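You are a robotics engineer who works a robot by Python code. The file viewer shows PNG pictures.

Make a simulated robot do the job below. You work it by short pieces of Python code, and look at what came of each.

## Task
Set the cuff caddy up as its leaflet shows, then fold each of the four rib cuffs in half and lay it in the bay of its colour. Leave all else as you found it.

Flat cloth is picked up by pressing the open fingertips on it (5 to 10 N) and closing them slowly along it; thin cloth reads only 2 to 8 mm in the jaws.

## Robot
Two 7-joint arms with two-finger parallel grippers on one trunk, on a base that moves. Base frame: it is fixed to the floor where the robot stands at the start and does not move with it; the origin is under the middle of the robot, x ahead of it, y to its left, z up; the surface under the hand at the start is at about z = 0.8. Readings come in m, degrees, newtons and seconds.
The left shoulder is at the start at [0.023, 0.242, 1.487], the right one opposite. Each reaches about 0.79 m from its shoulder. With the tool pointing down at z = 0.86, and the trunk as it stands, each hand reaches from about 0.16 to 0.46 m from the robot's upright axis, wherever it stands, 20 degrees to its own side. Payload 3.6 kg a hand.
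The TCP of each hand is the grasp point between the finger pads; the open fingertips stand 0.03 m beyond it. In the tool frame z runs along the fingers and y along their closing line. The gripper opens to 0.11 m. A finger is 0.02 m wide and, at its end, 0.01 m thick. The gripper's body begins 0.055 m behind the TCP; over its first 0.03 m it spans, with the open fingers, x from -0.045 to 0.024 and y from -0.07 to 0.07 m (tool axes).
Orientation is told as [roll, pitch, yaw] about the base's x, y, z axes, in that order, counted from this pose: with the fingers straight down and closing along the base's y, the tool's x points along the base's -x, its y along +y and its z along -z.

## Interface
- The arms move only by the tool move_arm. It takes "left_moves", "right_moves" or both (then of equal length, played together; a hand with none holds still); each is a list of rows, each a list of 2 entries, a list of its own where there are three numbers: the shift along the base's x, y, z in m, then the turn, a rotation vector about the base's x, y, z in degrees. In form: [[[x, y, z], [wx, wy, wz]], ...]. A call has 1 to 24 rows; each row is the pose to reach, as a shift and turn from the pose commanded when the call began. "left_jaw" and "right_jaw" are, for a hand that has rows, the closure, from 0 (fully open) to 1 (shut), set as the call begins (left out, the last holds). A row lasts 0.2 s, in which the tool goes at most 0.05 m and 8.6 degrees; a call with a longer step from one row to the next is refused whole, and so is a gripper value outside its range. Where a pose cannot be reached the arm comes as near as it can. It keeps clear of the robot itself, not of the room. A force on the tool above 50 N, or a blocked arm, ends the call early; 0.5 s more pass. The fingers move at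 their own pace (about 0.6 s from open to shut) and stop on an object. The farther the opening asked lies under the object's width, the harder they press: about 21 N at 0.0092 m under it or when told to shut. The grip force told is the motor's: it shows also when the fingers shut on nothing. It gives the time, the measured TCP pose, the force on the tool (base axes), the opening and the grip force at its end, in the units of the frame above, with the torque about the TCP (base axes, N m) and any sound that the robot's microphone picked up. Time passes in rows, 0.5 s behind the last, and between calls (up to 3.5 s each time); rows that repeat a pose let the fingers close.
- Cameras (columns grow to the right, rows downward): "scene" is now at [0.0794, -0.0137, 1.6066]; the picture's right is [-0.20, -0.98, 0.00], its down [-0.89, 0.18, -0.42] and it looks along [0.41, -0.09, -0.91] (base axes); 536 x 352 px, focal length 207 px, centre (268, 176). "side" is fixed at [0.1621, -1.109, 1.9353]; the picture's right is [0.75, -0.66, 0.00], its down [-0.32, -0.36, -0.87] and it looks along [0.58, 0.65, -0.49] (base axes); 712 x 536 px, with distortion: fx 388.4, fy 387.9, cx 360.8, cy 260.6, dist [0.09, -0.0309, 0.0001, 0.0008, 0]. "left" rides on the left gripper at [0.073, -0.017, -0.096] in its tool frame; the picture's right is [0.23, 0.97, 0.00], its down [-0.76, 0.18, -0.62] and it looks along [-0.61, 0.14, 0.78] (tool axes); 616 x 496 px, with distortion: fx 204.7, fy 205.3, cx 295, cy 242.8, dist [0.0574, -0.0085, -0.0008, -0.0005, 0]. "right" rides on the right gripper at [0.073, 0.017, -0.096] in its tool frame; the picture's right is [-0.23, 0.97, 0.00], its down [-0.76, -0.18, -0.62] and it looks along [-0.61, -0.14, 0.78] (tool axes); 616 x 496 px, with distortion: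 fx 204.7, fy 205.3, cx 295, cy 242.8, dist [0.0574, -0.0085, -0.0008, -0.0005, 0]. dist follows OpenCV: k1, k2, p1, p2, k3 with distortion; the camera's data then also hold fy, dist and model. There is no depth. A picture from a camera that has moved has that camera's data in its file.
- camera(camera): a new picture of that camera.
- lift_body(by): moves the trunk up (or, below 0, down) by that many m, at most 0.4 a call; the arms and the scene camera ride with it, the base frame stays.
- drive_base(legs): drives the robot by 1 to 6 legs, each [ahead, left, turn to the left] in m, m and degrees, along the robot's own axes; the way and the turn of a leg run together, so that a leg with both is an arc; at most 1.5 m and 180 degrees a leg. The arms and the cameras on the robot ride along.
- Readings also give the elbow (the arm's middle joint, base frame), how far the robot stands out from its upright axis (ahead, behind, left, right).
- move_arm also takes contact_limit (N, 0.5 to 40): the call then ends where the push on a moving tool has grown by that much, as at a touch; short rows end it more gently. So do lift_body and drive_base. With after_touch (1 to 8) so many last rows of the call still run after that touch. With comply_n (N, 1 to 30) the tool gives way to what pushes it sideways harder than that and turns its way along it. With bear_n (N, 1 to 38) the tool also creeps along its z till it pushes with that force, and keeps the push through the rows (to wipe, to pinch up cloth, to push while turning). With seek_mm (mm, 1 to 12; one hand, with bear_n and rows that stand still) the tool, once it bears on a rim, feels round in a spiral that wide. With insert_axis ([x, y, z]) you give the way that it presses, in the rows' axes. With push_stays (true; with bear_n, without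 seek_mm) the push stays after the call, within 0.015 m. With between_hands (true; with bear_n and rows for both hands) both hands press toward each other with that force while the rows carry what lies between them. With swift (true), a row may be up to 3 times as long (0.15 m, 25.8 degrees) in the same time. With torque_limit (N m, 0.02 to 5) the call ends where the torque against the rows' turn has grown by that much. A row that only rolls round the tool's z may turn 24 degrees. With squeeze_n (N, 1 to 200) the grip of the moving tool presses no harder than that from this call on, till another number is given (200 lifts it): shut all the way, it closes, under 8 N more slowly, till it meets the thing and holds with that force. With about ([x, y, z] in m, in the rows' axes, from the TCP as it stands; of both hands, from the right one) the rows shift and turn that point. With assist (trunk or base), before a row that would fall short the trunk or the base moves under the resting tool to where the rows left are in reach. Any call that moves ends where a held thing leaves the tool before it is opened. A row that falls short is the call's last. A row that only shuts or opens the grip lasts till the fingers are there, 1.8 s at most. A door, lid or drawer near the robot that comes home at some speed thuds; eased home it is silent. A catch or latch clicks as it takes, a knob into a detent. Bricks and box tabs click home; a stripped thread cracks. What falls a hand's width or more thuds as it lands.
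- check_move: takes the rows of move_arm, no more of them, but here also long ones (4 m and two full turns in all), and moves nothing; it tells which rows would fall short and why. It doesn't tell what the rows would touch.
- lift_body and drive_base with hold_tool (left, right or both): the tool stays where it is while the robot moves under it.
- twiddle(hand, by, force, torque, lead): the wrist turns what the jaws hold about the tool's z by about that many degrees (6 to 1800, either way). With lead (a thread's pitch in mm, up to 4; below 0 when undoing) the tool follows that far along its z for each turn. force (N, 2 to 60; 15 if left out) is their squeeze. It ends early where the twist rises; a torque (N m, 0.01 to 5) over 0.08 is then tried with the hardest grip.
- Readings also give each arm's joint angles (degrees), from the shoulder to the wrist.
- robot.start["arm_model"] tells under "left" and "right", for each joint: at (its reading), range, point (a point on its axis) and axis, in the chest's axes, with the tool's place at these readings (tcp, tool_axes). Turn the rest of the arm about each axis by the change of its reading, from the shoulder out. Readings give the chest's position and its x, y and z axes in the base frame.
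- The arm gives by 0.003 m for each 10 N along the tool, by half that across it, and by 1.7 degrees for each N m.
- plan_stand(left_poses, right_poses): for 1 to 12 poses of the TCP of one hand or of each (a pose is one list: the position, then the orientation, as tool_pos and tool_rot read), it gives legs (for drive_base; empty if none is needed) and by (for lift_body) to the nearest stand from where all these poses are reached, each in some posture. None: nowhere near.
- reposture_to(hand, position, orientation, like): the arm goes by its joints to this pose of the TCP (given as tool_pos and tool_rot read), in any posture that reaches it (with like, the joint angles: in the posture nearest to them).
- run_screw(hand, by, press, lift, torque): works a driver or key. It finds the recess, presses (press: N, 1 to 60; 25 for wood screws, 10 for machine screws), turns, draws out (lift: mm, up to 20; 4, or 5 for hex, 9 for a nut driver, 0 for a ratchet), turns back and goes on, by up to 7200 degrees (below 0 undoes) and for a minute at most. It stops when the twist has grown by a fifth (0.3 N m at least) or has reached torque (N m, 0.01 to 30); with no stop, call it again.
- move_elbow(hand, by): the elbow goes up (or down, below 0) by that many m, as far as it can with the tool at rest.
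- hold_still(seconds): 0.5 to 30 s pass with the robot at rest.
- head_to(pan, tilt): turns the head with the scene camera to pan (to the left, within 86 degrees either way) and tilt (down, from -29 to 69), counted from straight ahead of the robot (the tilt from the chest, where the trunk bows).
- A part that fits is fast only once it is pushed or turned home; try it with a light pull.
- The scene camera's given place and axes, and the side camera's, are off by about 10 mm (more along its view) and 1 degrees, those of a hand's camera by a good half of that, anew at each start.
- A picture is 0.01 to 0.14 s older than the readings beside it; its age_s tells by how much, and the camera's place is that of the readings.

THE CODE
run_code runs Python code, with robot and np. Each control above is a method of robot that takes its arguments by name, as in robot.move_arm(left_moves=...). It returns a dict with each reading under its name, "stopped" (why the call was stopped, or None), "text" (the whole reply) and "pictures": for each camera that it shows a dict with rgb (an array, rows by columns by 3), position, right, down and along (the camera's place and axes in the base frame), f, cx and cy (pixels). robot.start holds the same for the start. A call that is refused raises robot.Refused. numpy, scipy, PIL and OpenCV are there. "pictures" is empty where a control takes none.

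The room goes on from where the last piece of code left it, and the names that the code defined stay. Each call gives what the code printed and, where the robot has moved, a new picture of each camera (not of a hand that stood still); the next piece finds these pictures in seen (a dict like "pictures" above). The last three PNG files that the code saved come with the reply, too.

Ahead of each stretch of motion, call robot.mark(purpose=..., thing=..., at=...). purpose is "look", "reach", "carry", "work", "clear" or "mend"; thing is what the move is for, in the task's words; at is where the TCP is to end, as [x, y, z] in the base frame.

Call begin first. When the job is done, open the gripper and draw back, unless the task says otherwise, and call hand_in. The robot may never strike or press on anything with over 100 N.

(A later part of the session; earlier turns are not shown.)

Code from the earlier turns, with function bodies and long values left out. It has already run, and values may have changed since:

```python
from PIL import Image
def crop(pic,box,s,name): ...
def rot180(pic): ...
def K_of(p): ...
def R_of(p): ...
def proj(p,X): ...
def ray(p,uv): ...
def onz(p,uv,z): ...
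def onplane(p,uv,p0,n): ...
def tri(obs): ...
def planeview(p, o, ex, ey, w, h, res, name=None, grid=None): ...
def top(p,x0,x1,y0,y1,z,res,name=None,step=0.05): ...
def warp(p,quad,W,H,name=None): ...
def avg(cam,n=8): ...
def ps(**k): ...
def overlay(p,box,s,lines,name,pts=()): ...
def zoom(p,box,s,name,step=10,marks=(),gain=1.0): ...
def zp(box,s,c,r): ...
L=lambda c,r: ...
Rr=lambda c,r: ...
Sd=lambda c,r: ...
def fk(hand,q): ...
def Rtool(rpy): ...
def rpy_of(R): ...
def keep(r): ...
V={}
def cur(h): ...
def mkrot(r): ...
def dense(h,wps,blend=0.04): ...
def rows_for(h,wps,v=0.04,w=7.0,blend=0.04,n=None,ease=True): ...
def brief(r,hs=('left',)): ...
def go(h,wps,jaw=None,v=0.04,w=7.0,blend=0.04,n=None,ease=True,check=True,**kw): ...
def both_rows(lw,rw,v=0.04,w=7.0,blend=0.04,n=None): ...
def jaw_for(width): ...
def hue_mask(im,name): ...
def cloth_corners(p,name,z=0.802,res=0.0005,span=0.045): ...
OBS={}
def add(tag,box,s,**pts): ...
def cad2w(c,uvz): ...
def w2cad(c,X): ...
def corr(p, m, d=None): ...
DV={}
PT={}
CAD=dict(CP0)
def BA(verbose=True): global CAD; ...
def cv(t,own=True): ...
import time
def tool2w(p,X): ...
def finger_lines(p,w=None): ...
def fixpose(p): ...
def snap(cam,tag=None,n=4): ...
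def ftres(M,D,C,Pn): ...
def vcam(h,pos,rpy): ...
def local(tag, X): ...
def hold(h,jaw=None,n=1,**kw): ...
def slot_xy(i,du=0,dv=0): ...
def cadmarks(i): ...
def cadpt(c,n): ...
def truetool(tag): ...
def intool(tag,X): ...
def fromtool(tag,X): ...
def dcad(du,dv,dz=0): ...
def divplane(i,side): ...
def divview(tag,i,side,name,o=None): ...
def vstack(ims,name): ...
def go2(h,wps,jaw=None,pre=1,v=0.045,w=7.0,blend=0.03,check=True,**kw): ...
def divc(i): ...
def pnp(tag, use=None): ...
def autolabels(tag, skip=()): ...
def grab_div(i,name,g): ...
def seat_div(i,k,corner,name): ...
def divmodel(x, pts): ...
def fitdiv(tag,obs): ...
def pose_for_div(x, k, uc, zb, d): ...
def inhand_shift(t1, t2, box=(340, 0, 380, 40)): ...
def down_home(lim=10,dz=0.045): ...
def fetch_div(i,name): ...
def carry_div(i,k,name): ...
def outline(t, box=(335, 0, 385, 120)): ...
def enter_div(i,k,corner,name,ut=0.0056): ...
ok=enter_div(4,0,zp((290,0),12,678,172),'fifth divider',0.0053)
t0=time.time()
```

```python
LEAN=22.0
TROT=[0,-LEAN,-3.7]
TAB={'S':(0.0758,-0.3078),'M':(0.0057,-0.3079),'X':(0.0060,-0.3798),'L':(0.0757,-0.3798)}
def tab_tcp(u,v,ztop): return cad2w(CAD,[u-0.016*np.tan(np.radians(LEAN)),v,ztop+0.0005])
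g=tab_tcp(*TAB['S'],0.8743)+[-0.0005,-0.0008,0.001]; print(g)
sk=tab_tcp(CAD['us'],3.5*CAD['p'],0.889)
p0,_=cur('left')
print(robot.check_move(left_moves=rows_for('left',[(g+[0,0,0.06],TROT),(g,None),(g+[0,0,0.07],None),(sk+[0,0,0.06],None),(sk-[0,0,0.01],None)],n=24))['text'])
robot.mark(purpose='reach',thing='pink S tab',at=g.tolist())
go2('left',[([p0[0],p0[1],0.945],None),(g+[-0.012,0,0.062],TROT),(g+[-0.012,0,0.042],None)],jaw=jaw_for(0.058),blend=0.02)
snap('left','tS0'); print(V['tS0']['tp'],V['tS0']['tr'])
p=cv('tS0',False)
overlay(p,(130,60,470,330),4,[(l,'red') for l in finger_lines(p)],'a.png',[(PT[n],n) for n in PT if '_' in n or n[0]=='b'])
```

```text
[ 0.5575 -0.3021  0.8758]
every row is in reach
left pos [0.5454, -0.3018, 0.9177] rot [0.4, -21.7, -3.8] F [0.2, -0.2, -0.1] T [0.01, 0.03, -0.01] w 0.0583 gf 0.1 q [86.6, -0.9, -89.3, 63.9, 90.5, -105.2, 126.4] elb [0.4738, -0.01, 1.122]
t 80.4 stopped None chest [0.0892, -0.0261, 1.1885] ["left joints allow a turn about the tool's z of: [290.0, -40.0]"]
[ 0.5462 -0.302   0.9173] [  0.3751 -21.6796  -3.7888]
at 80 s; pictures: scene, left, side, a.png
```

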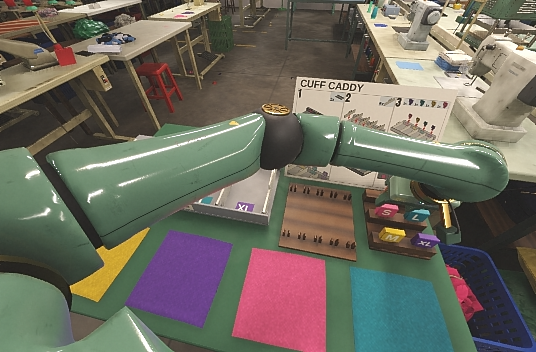

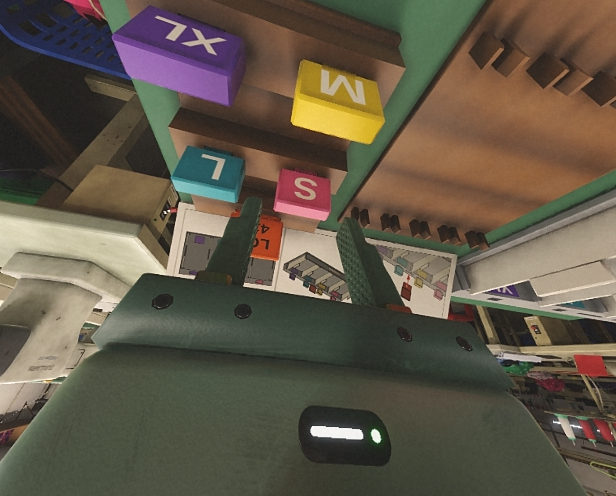

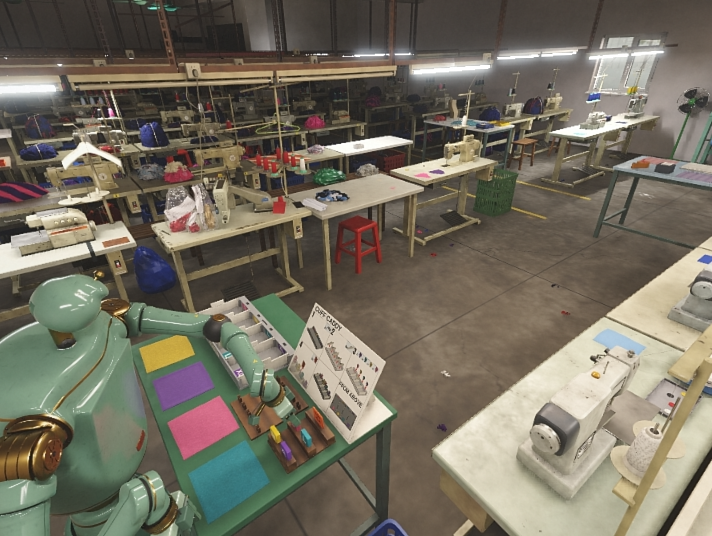

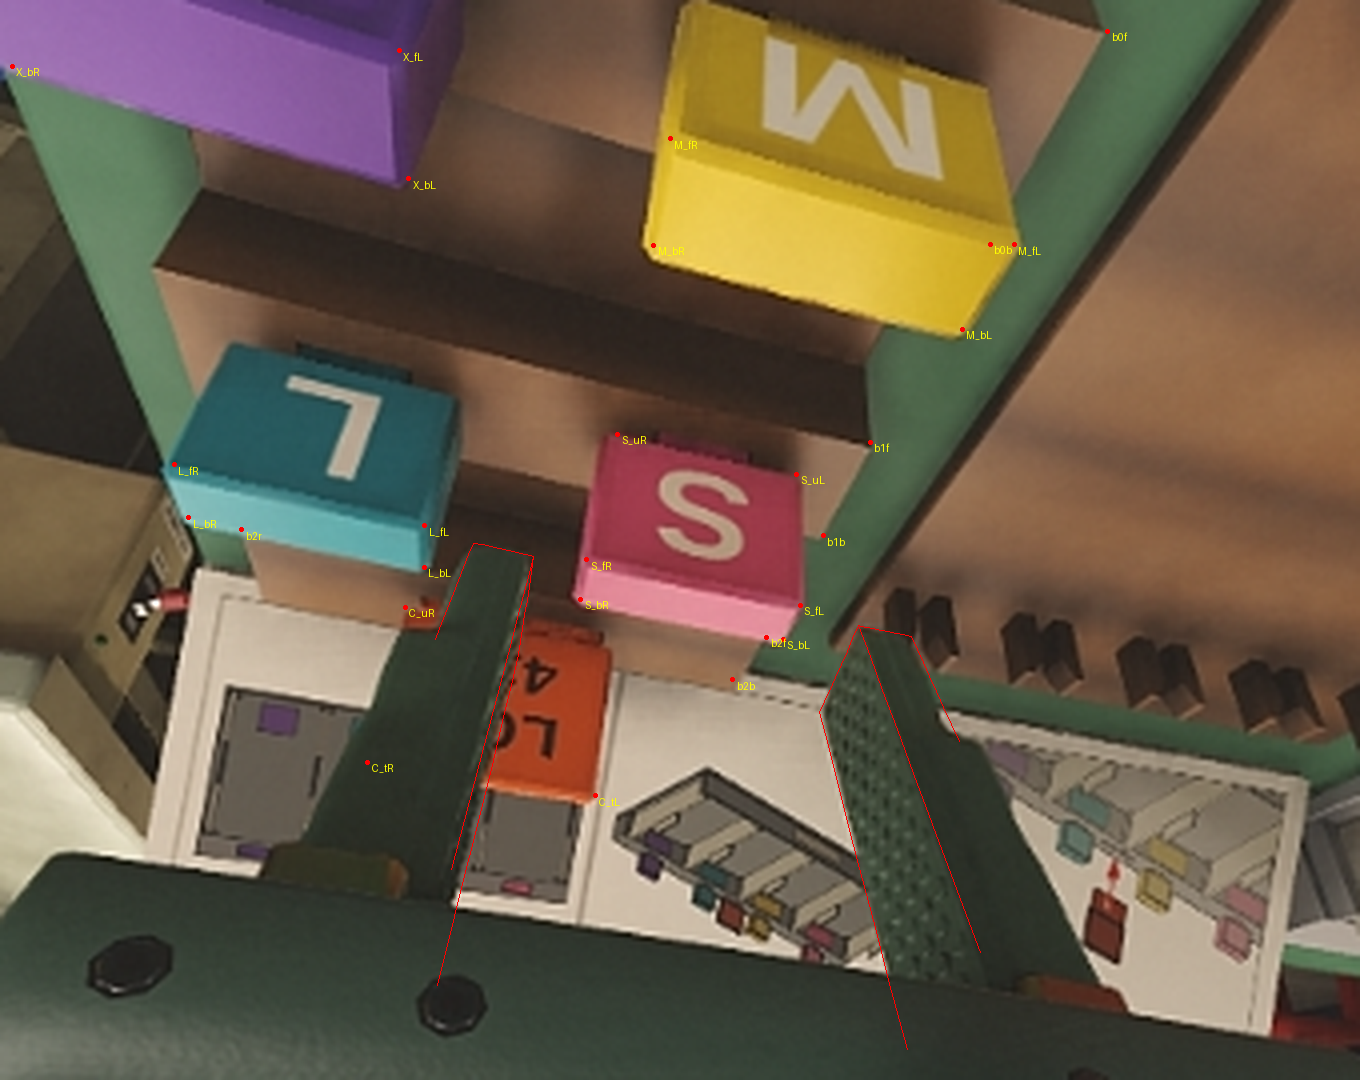

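```python
add('tS0',(130,60),4,S_fR=(582,563),S_fL=(798,607),S_bR=(577,598),S_bL=(781,637),L_fR=(170,474),L_fL=(420,528),L_bL=(421,569),M_fR=(668,152),M_fL=(1004,243),M_bL=(957,330),M_bR=(651,247),X_fL=(392,65),X_bL=(393,180),b0f=(1104,31),b1f=(868,447),b1b=(820,539),C_tL=(594,800))
pnp('tS0')
g=tab_tcp(*TAB['S'],0.8743)-DV['tS0'][:3]; print(g)
robot.mark(purpose='reach',thing='pink S tab',at=g.tolist())
go('left',[(g,TROT)],v=0.02)
hold('left',1.0)
snap('left','tS1'); print(V['tS1']['tp'],V['tS1']['tr'])
zoom(V['tS1'],(200,120,420,320),6,'a.png')
```

```text
tS0 d [-0.2  0.5 -0.5] [ 0.15  0.03 -0.17] rms 0.9 17
[ 0.5582 -0.3017  0.8753]
left pos [0.5572, -0.3017, 0.8753] rot [0.0, -22.1, -4.1] F [0.0, -0.5, 0.4] T [0.05, 0.02, -0.01] w 0.0583 gf 0.0 q [82.3, -1.8, -90.4, 58.7, 83.6, -97.9, 120.8] elb [0.4661, -0.011, 1.0999]
t 81.6 stopped None chest [0.0892, -0.0261, 1.1885] ["left joints allow a turn about the tool's z of: [290.0, -50.0]"]
left pos [0.5578, -0.3013, 0.8751] rot [0.1, -22.0, -4.1] F [0.0, -0.3, -0.2] T [0.02, -0.03, -0.01] w 0.0434 gf 20.8 q [82.3, -1.9, -90.3, 58.4, 83.6, -97.9, 120.6] elb [0.4661, -0.011, 1.0999]
t 82.8 stopped None chest [0.0892, -0.0261, 1.1885] ['left_mean force: [-0.01, -0.3, -0.07]', 'right_mean force: [0.14, -0.04, 0.22]', "left joints allow a turn about the tool's z of: [290.0, -50.0]"]
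[ 0.5585 -0.3014  0.8746] [  0.0255 -22.0661  -4.1022]
at 83 s; pictures: scene, left, side, a.png
```

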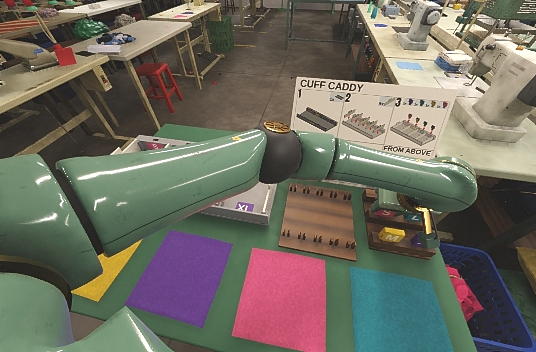

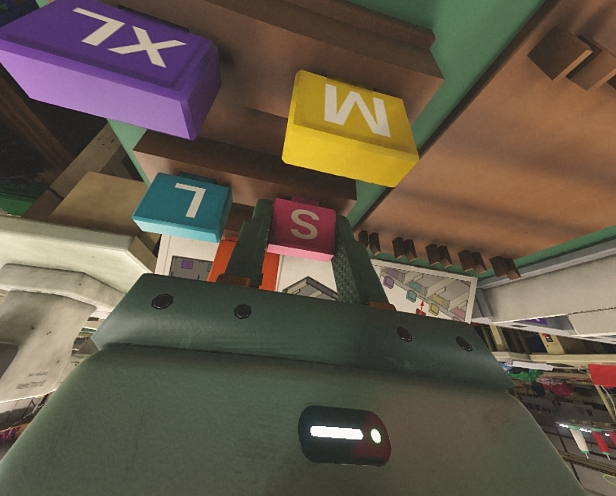

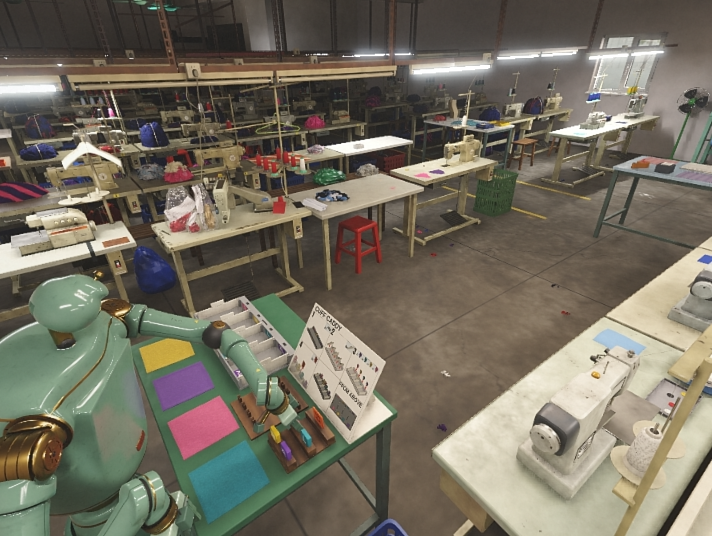

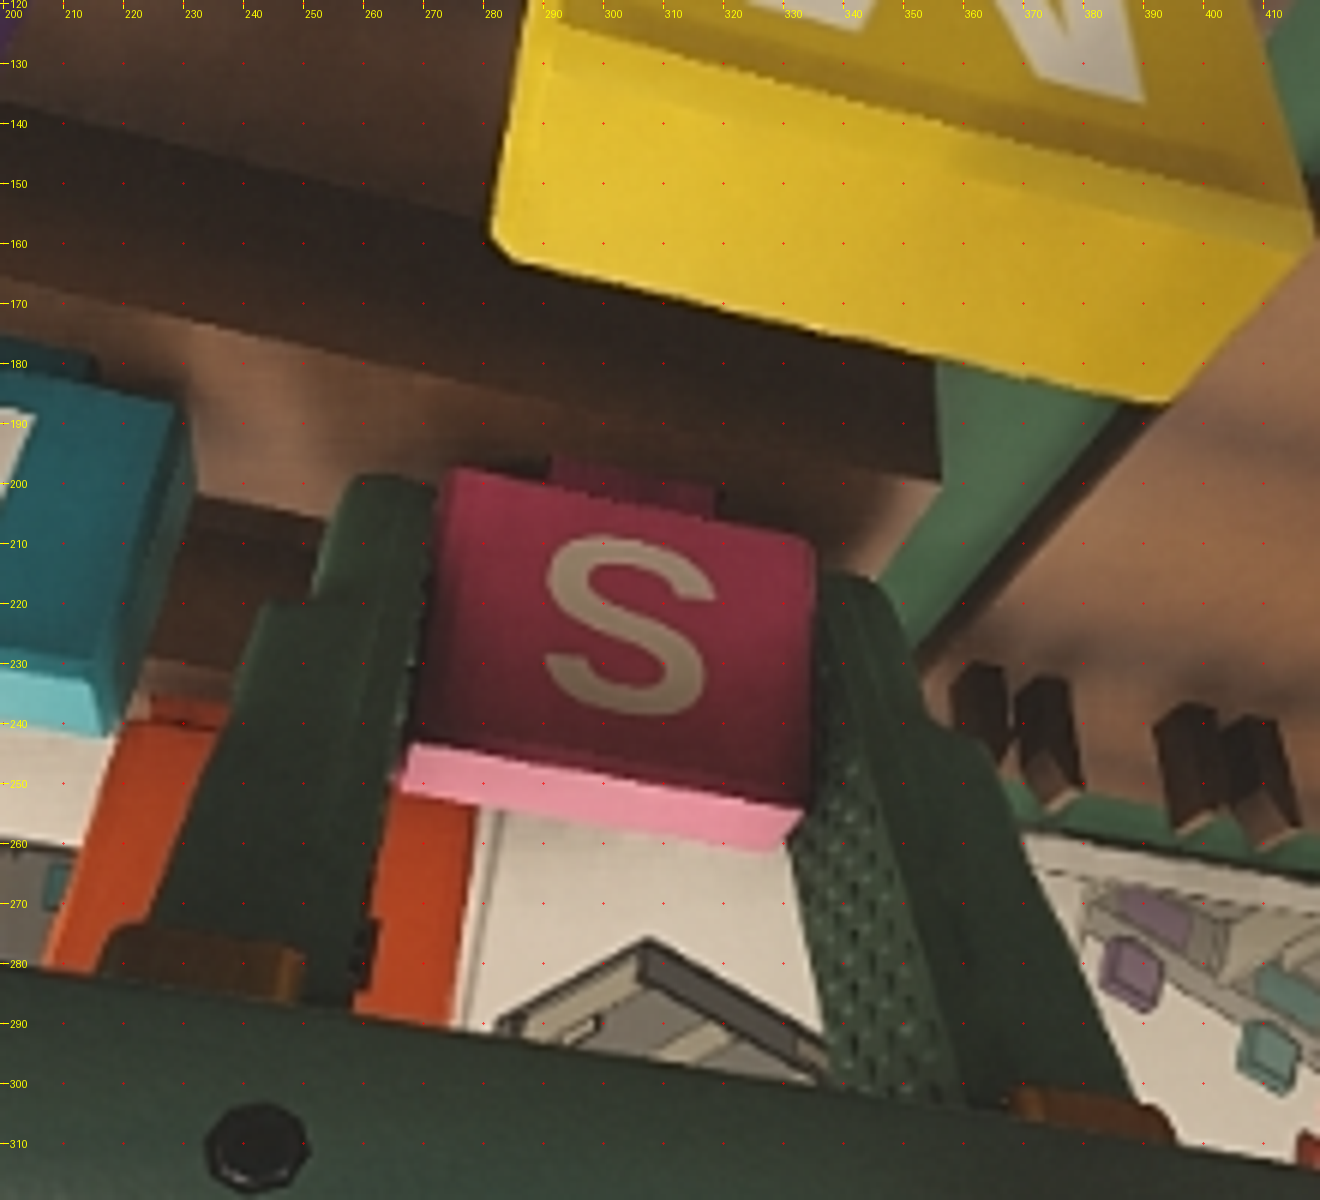

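```python
def carry_tab(k,name,tag,z=0.932,du=0.0,via=True):
    p0,_=cur('left'); s=tab_tcp(CAD['us']+du,(k+0.5)*CAD['p'],0.889)
    robot.mark(purpose='carry',thing=name,at=s.tolist())
    wps=[([p0[0],p0[1],0.967],None)]+([([0.65,0.03,0.967],None)] if via else [])+[([s[0],s[1],0.967],TROT),([s[0],s[1],z],None)]
    go('left',wps,blend=0.025,v=0.046)
    snap('left',tag); print(V[tag]['tp'],V[tag]['tr']); print(list(autolabels(tag)))
carry_tab(3,'pink S tab','tS2')
zoom(V['tS2'],(200,100,420,300),6,'a.png')
overlay(cv('tS2',False),(0,0,616,330),2.3,[],'b.png',cadmarks(3)+[(cadpt(CAD,n),n) for n in ('sk1','sk2','sk3','slotR','slotL','brTL')])
```

```text
left pos [0.7601, 0.4383, 0.9331] rot [-0.4, -22.0, -3.2] F [-0.3, -0.2, 0.0] T [0.02, -0.04, -0.01] w 0.0434 gf 21.1 q [70.2, 90.3, -78.2, 63.9, 115.0, -62.5, 16.3] elb [0.4082, 0.429, 1.1779]
t 88.1 stopped None chest [0.0893, -0.0257, 1.1885] ["left joints allow a turn about the tool's z of: [180.0, -150.0]"]
[0.7607 0.4385 0.9326] [ -0.4466 -22.0631  -3.2252]
['wl2BR', 'wl2BL', 'wl2TL', 'wl2TR', 'wl3BR', 'wl3BL', 'wl3TL', 'wl3TR']
at 88 s; pictures: scene, left, side, a.png, b.png
```

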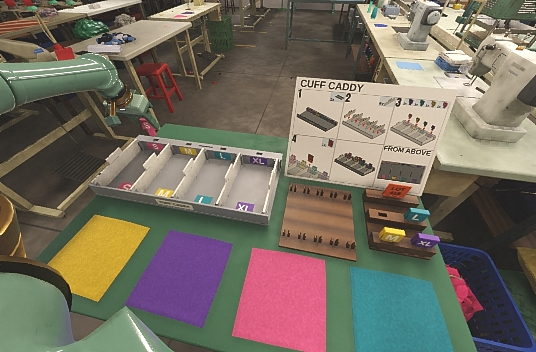

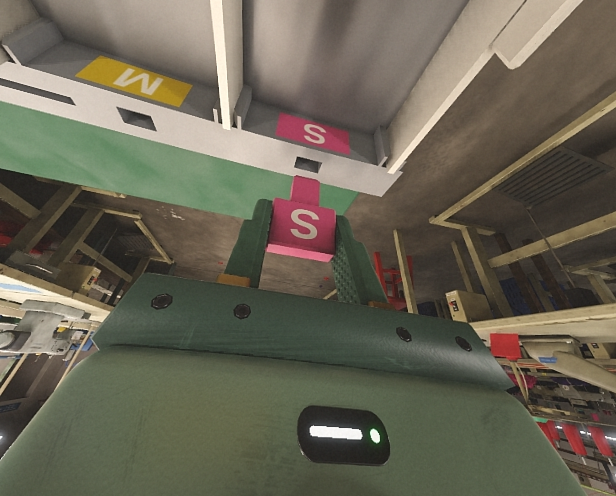

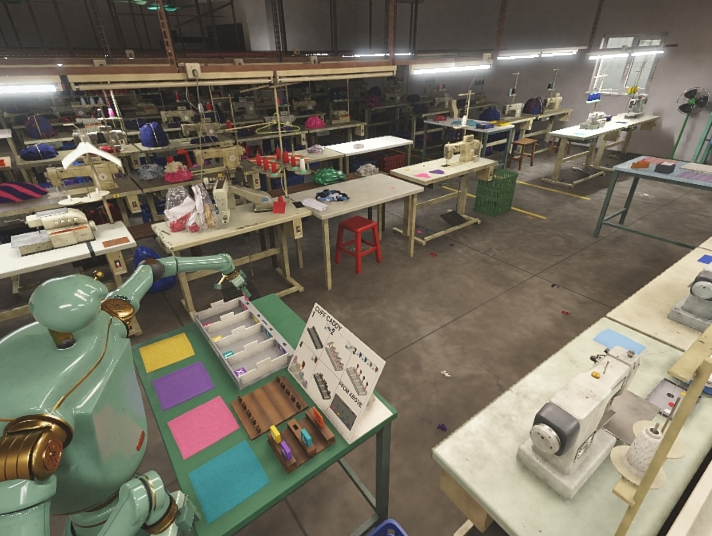

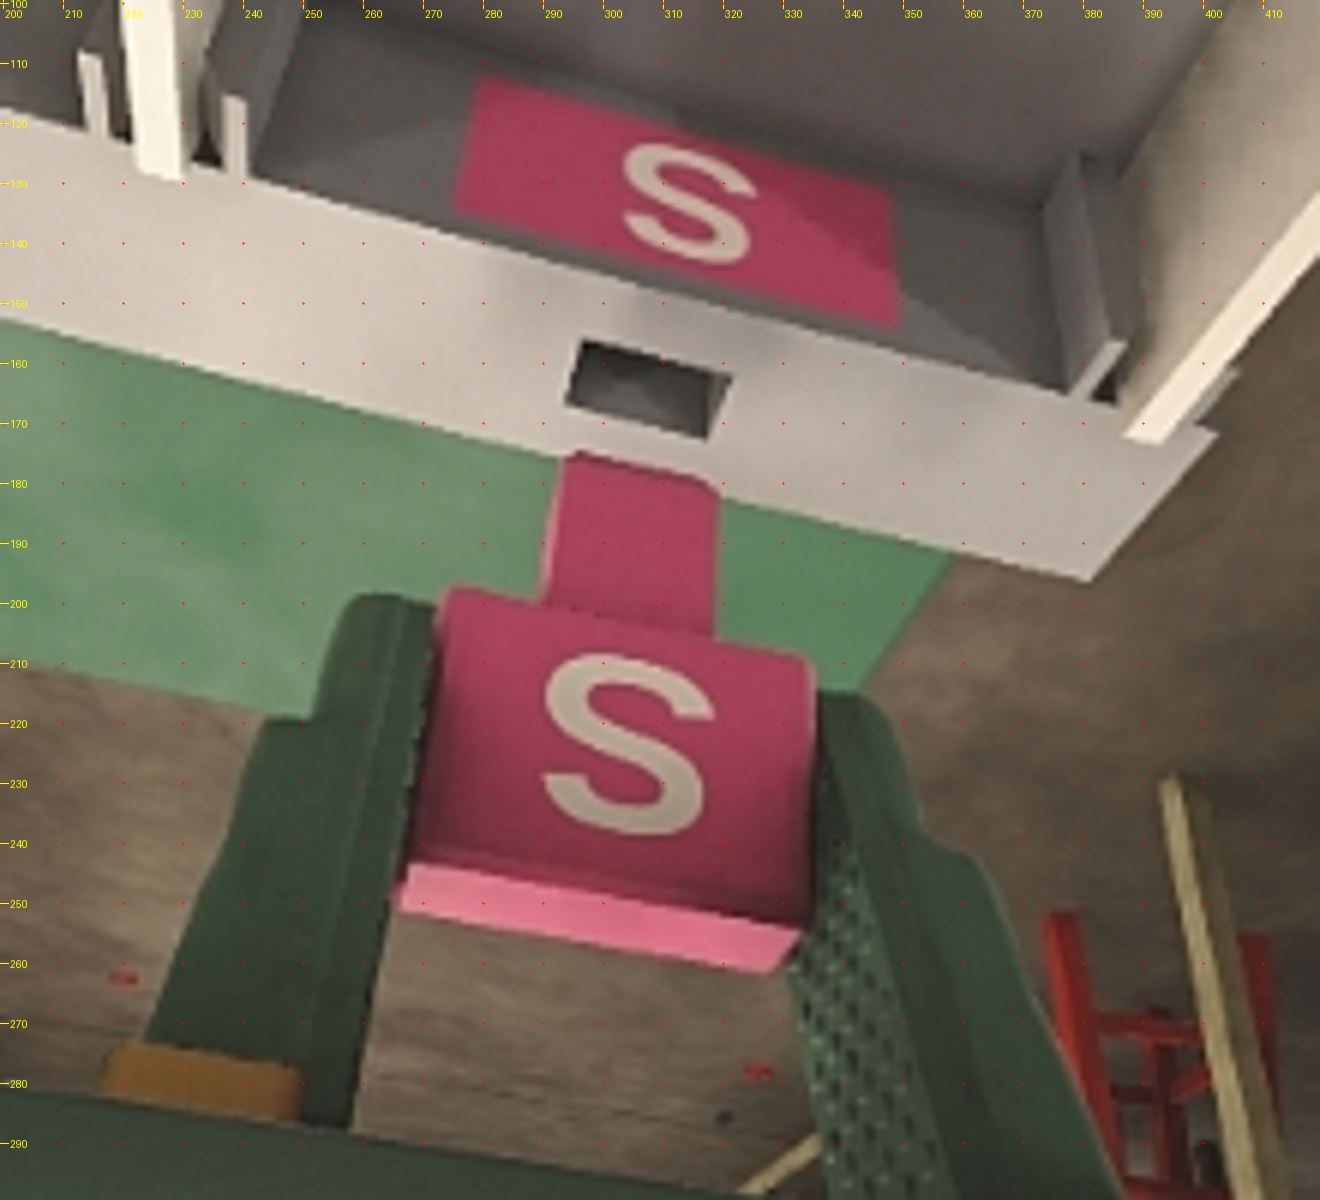

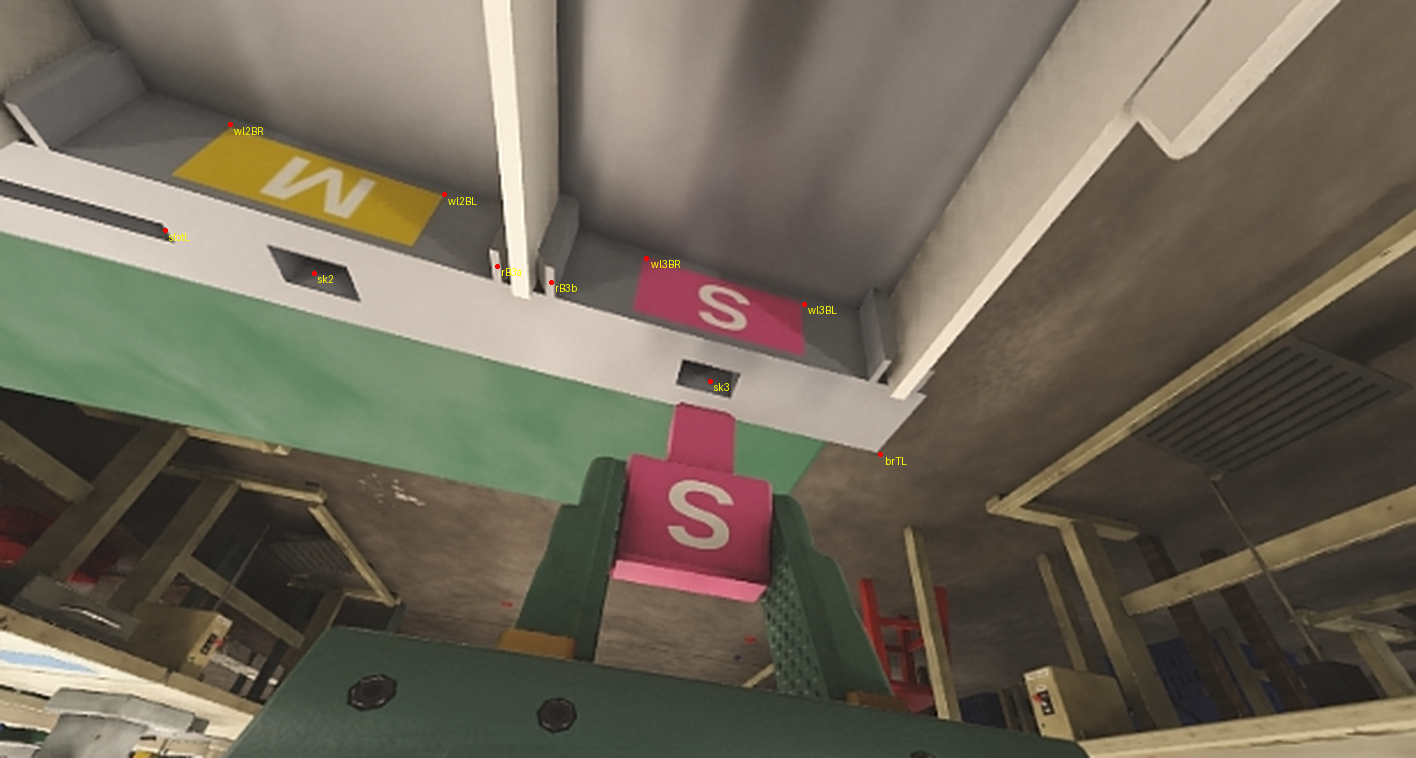

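```python
B=(200,100)
add('tS2',B,6,sk3=(649,390),brTL=(1089,581),rB3a=(94,94),rB3b=(235,134))
add('tS2',(0,0),2.3,sk2=(314,273),slotL=(169,233))
pnp('tS2'); q=cv('tS2')
print('socket',w2cad(CAD,onz(q,[zp(B,6,*a) for a in ((582,339),(734,374),(708,442),(565,405))],CAD['zt2'])))
print('slot',w2cad(CAD,onz(q,[zp((0,0),2.3,*a) for a in ((161,224),(176,243))],CAD['zt2'])))
add('tS1',(200,120),6,b1f=(941,481),M_bL=(1166,404),M_fL=(1298,258),L_fL=(94,679),L_bL=(104,735))
DV['tS1']=DV['tS0']; pnp('tS1')
top4=[zp(B,6,*a) for a in ((409,862),(802,930),(771,973),(398,910))]
print('top in stand',w2cad(CAD,onz(cv('tS1'),top4,0.8743)))
Rw=cad2w(CAD,[1,0,0])-cad2w(CAD,[0,0,0])
for th_ in (0.008,0.009,0.01):
    o=cad2w(CAD,[TAB['S'][0]-th_/2,0,0])
    print(th_,w2cad(CAD,onplane(cv('tS1'),[zp(B,6,*a) for a in ((562,462),(720,492),(575,451),(703,477))],o,Rw)))
o=cad2w(CAD,[TAB['S'][0]-0.007,0,0])
print('head front',w2cad(CAD,onplane(cv('tS1'),[zp(B,6,*a) for a in ((447,586),(808,657))],o,Rw)))
print(w2cad(CAD,truetool('tS1')[0]),rpy_of(truetool('tS1')[1]),w2cad(CAD,truetool('tS2')[0]),rpy_of(truetool('tS2')[1]))
```

```text
tS2 d [-0.7  0.6  1.3] [ 0.13  0.01 -0.17] rms 0.25 14
socket [[0.2242 0.4336 0.853 ]
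 [0.2236 0.4547 0.853 ]
 [0.2354 0.4549 0.853 ]
 [0.2352 0.4337 0.853 ]]
slot [[0.2272 0.2792 0.853 ]
 [0.2322 0.2798 0.853 ]]
tS1 d [-0.7  0.3 -1.2] [-0.16 -0.12  0.06] rms 0.25 5
top in stand [[ 0.072  -0.3286  0.8743]
 [ 0.0714 -0.287   0.8743]
 [ 0.0825 -0.2864  0.8743]
 [ 0.0831 -0.3287  0.8743]]
0.008 [[ 0.0718 -0.3184  0.8143]
 [ 0.0718 -0.2977  0.8132]
 [ 0.0718 -0.317   0.8119]
 [ 0.0718 -0.3001  0.8112]]
0.009 [[ 0.0713 -0.3185  0.8149]
 [ 0.0713 -0.2979  0.8137]
 [ 0.0713 -0.317   0.8125]
 [ 0.0713 -0.3002  0.8118]]
0.01 [[ 0.0708 -0.3185  0.8154]
 [ 0.0708 -0.298   0.8143]
 [ 0.0708 -0.3171  0.813 ]
 [ 0.0708 -0.3003  0.8123]]
head front [[ 0.0688 -0.3298  0.8407]
 [ 0.0688 -0.2871  0.8397]]
[ 0.0691 -0.3076  0.8734] [ -0.1346 -22.2005  -3.9784] [0.2228 0.4442 0.934 ] [ -0.3082 -22.0461  -3.4436]
at 88 s; pictures: none, as the robot has not moved
```

```python
d=dcad(0.0003,0.0002)
robot.mark(purpose='carry',thing='pink S tab',at=[0.761,0.4387,0.887])
r=keep(robot.move_arm(left_moves=[[[d[0],d[1],-z],[0,0,0]] for z in (0.008,0.016,0.024,0.032,0.04,0.046,0.05)],contact_limit=6)); brief(r)
snap('left','tS3'); print(V['tS3']['tp'],V['tS3']['tr'])
zoom(V['tS3'],(200,100,420,300),6,'a.png')
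```

```text
left pos [0.7605, 0.4384, 0.8892] rot [-0.4, -22.3, -3.2] F [-0.3, -0.3, 2.1] T [0.03, 0.0, -0.01] w 0.0434 gf 21.0 q [65.4, 87.1, -81.0, 60.3, 116.8, -53.9, 11.3] elb [0.4179, 0.4211, 1.1651]
t 90.8 stopped stopped in row 7 (left hand): the force on the tool changed by as much as was asked; the commanded pose now lies on the row's line, as far along as the tool got chest [0.0889, -0.0259, 1.1884] ["left joints allow a turn about the tool's z of: [180.0, -160.0]", "stopped in row 7 (left hand): the force on the tool changed by as much as was asked; the commanded pose now lies on the row's line, as far along as the tool got"]
[0.7612 0.4386 0.8888] [ -0.3961 -22.3489  -3.2483]
at 91 s; pictures: scene, left, side, a.png
```

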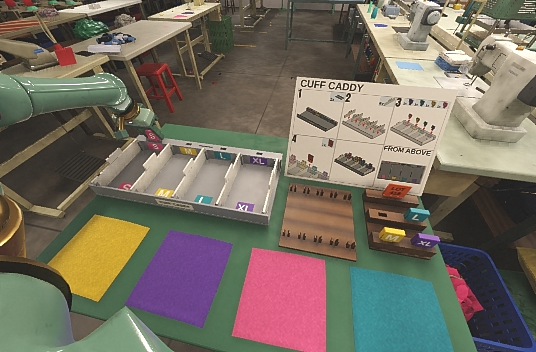

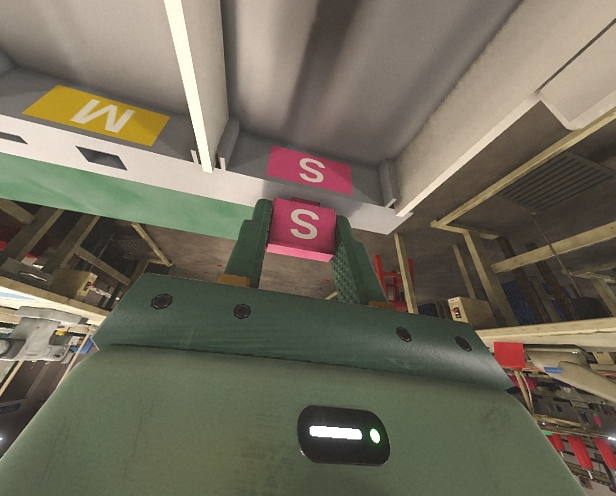

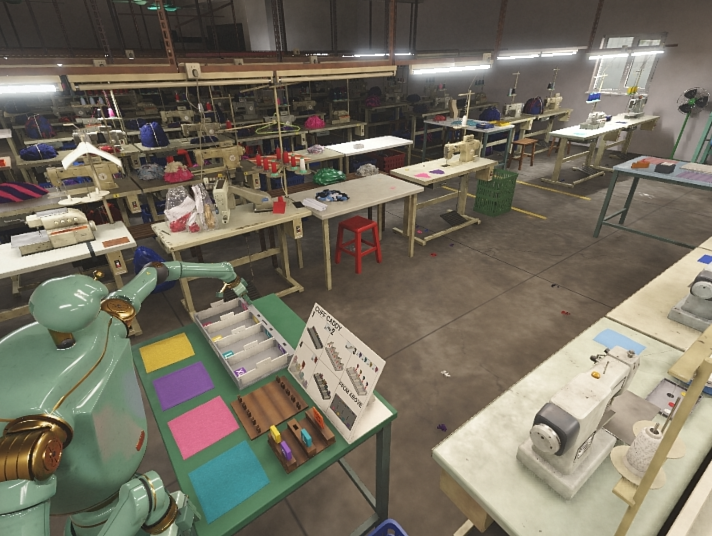

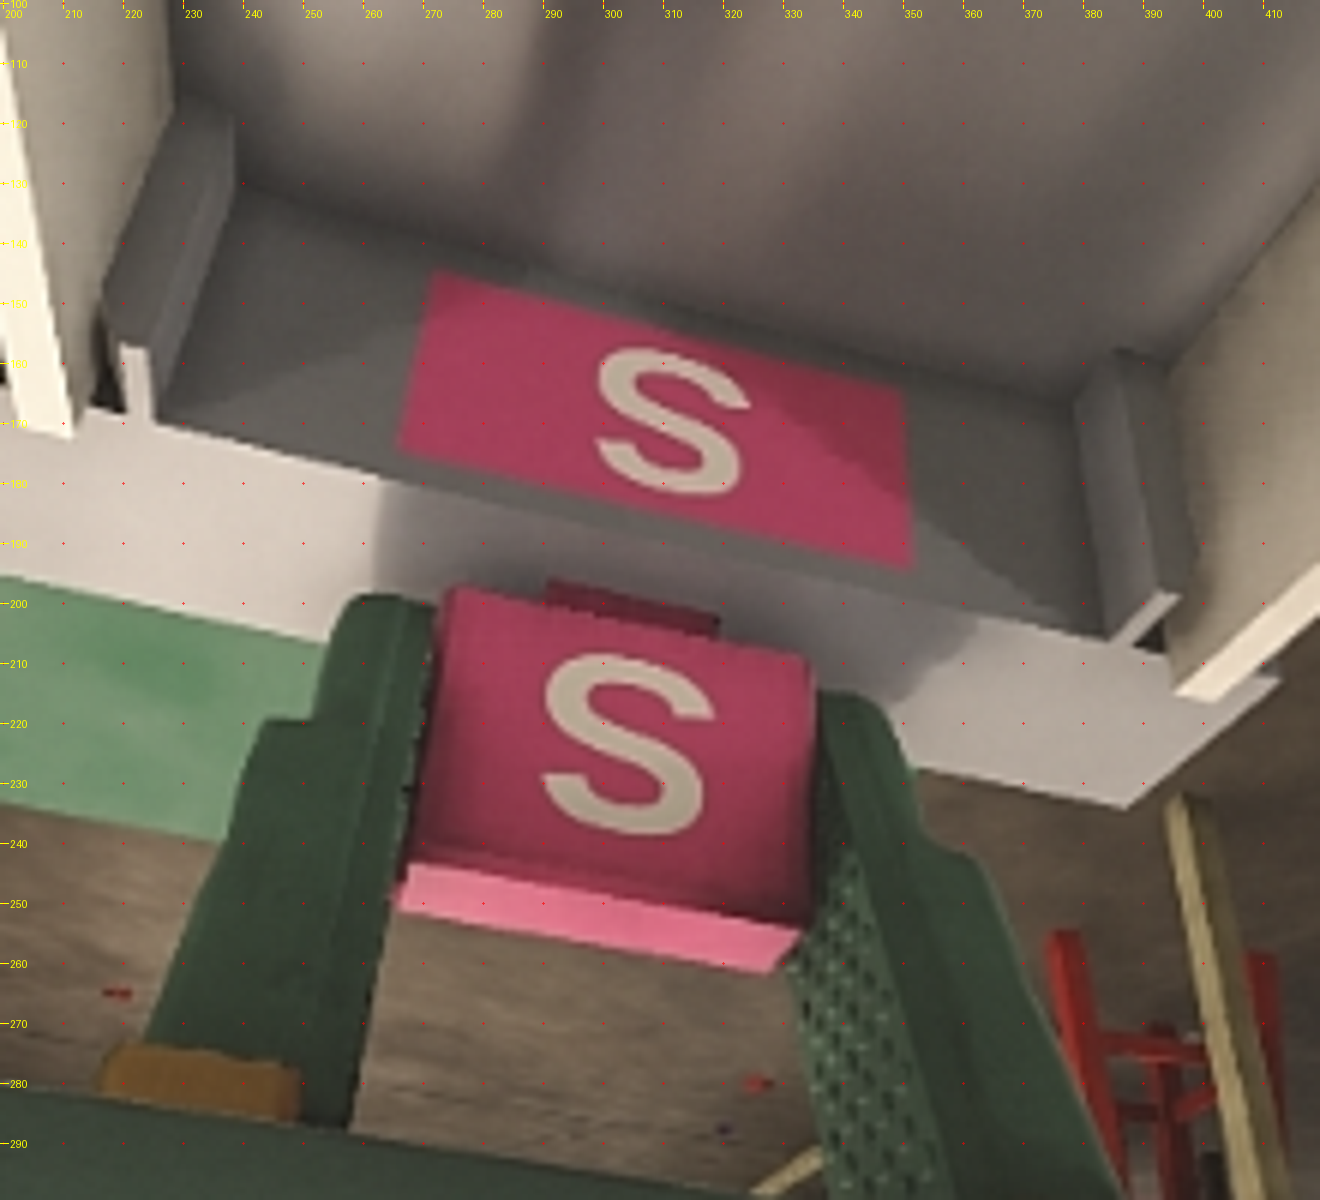

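```python
robot.mark(purpose='work',thing='pink S tab',at=[0.761,0.4387,0.885])
r=keep(robot.move_arm(left_moves=[[[0,0,-0.0025*k],[0,0,0]] for k in range(1,9)],contact_limit=20)); brief(r)
snap('left','tS4'); print(V['tS4']['tp'],V['tS4']['tr'])
zoom(V['tS4'],(200,100,420,300),6,'a.png')
```

```text
left pos [0.7606, 0.4392, 0.8885] rot [-0.4, -22.4, -3.2] F [0.1, -1.0, 3.3] T [-0.01, -0.02, -0.01] w 0.0434 gf 21.0 q [64.9, 87.0, -80.7, 60.0, 117.1, -53.7, 10.9] elb [0.4179, 0.4211, 1.1651]
t 92.5 stopped stopped in row 6 (left hand): the force on the tool changed by as much as was asked; the commanded pose now lies on the row's line, as far along as the tool got chest [0.0886, -0.0261, 1.1883] ["left joints allow a turn about the tool's z of: [180.0, -160.0]", "stopped in row 6 (left hand): the force on the tool changed by as much as was asked; the commanded pose now lies on the row's line, as far along as the tool got"]
[0.7613 0.4393 0.888 ] [ -0.4531 -22.4173  -3.2108]
at 93 s; pictures: scene, side, a.png
```

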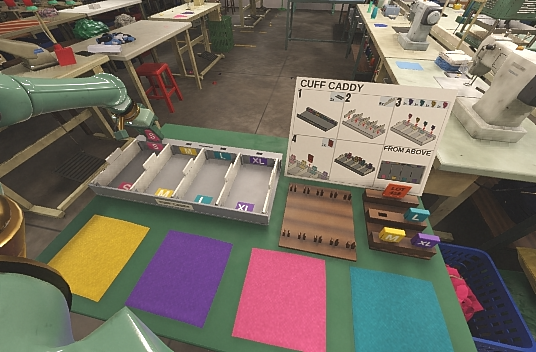

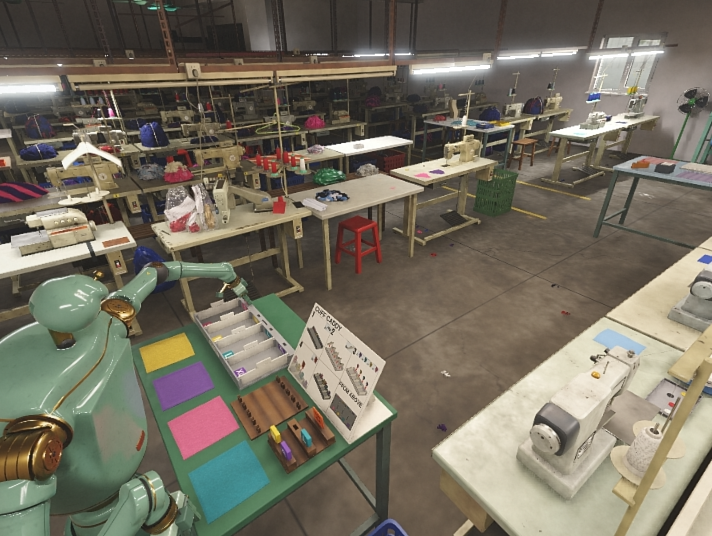

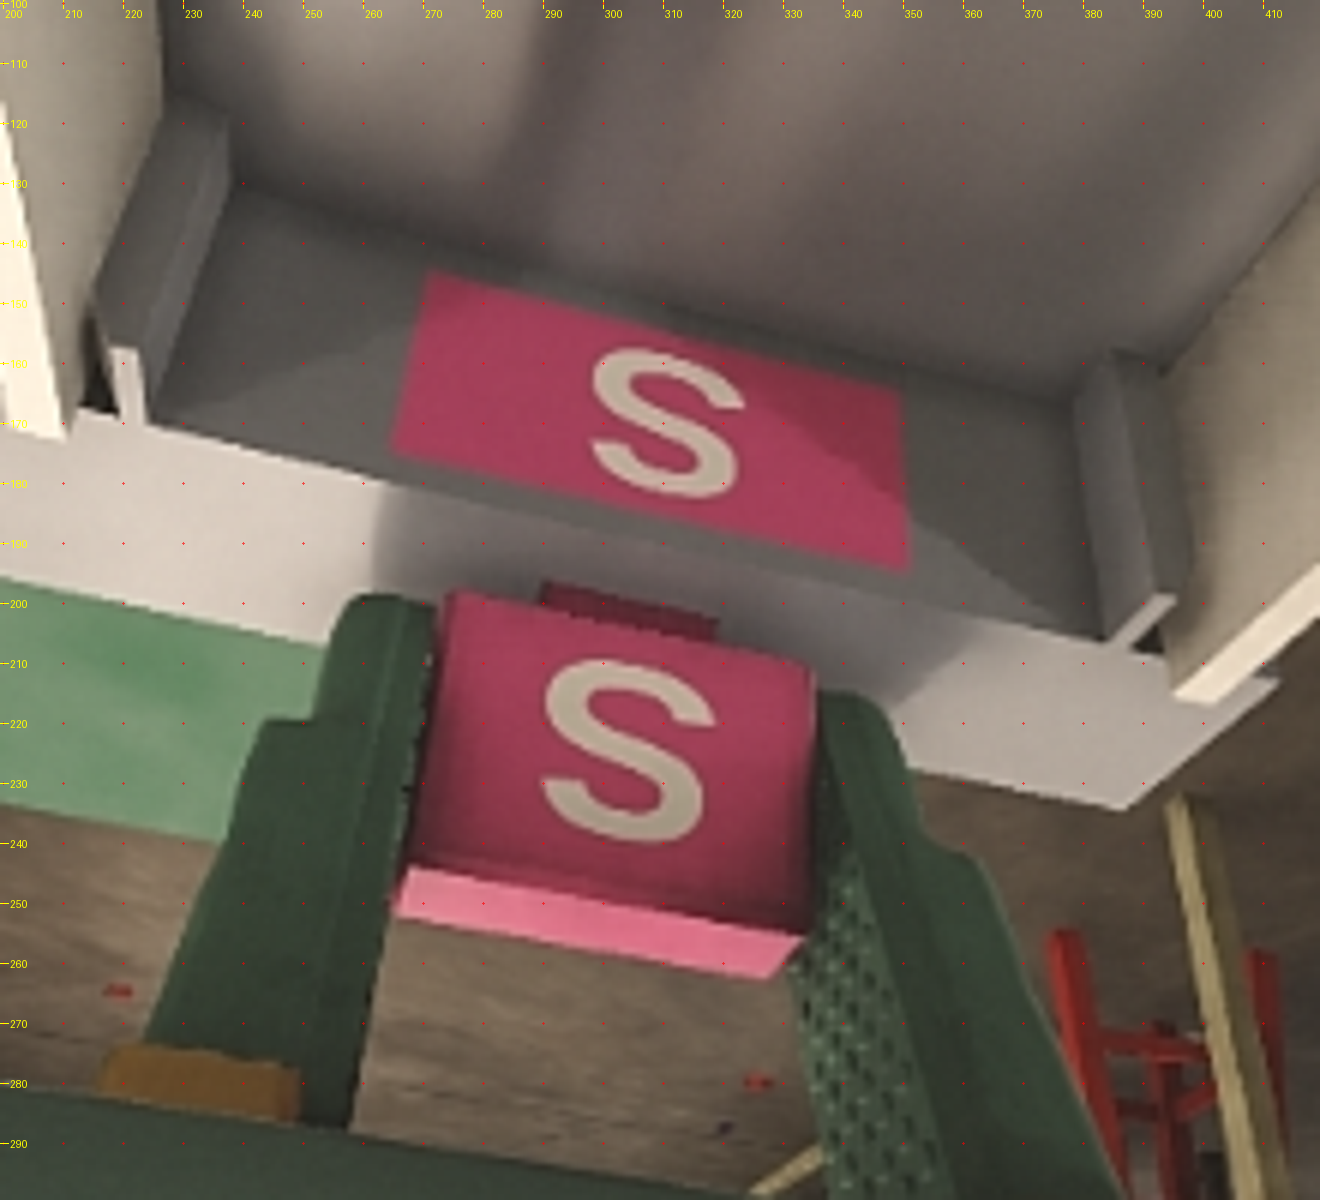

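```python
robot.mark(purpose='work',thing='pink S tab',at=[0.761,0.4387,0.891])
r=keep(robot.move_arm(left_moves=[[[0,0,z],[0,0,0]] for z in (0.002,0.004,0.004,0.004)])); brief(r)
snap('left','tS5'); print(V['tS5']['tp'],V['tS5']['tr'])
ims=[zoom(V[t],(255,170,355,270),7,'a.png') for t in ('tS4','tS5')]
Image.fromarray(np.hstack([np.array(i) for i in ims])).save('a.png')
Image.fromarray(V['h3']['rgb'][170:350,0:170][::-1,::-1]).resize((1190,1260),Image.LANCZOS).save('b.png')
Image.fromarray(V['tS0']['rgb'][225:320,265:465][::-1,::-1]).resize((1400,665),Image.LANCZOS).save('c.png')
```

```text
left pos [0.7607, 0.439, 0.891] rot [-0.4, -22.3, -3.2] F [0.1, -0.2, -0.3] T [0.02, 0.0, -0.01] w 0.0434 gf 21.4 q [65.1, 87.4, -80.4, 60.6, 116.8, -54.2, 11.5] elb [0.417, 0.4221, 1.1659]
t 93.5 stopped None chest [0.0893, -0.0256, 1.1885] ['left_mean force: [0.1, -0.19, -0.31]', 'right_mean force: [0.05, -0.01, 0.06]', "left joints allow a turn about the tool's z of: [180.0, -160.0]"]
[0.7613 0.4392 0.8906] [ -0.4402 -22.3741  -3.2347]
at 94 s; pictures: scene, side, a.png, b.png, c.png
```

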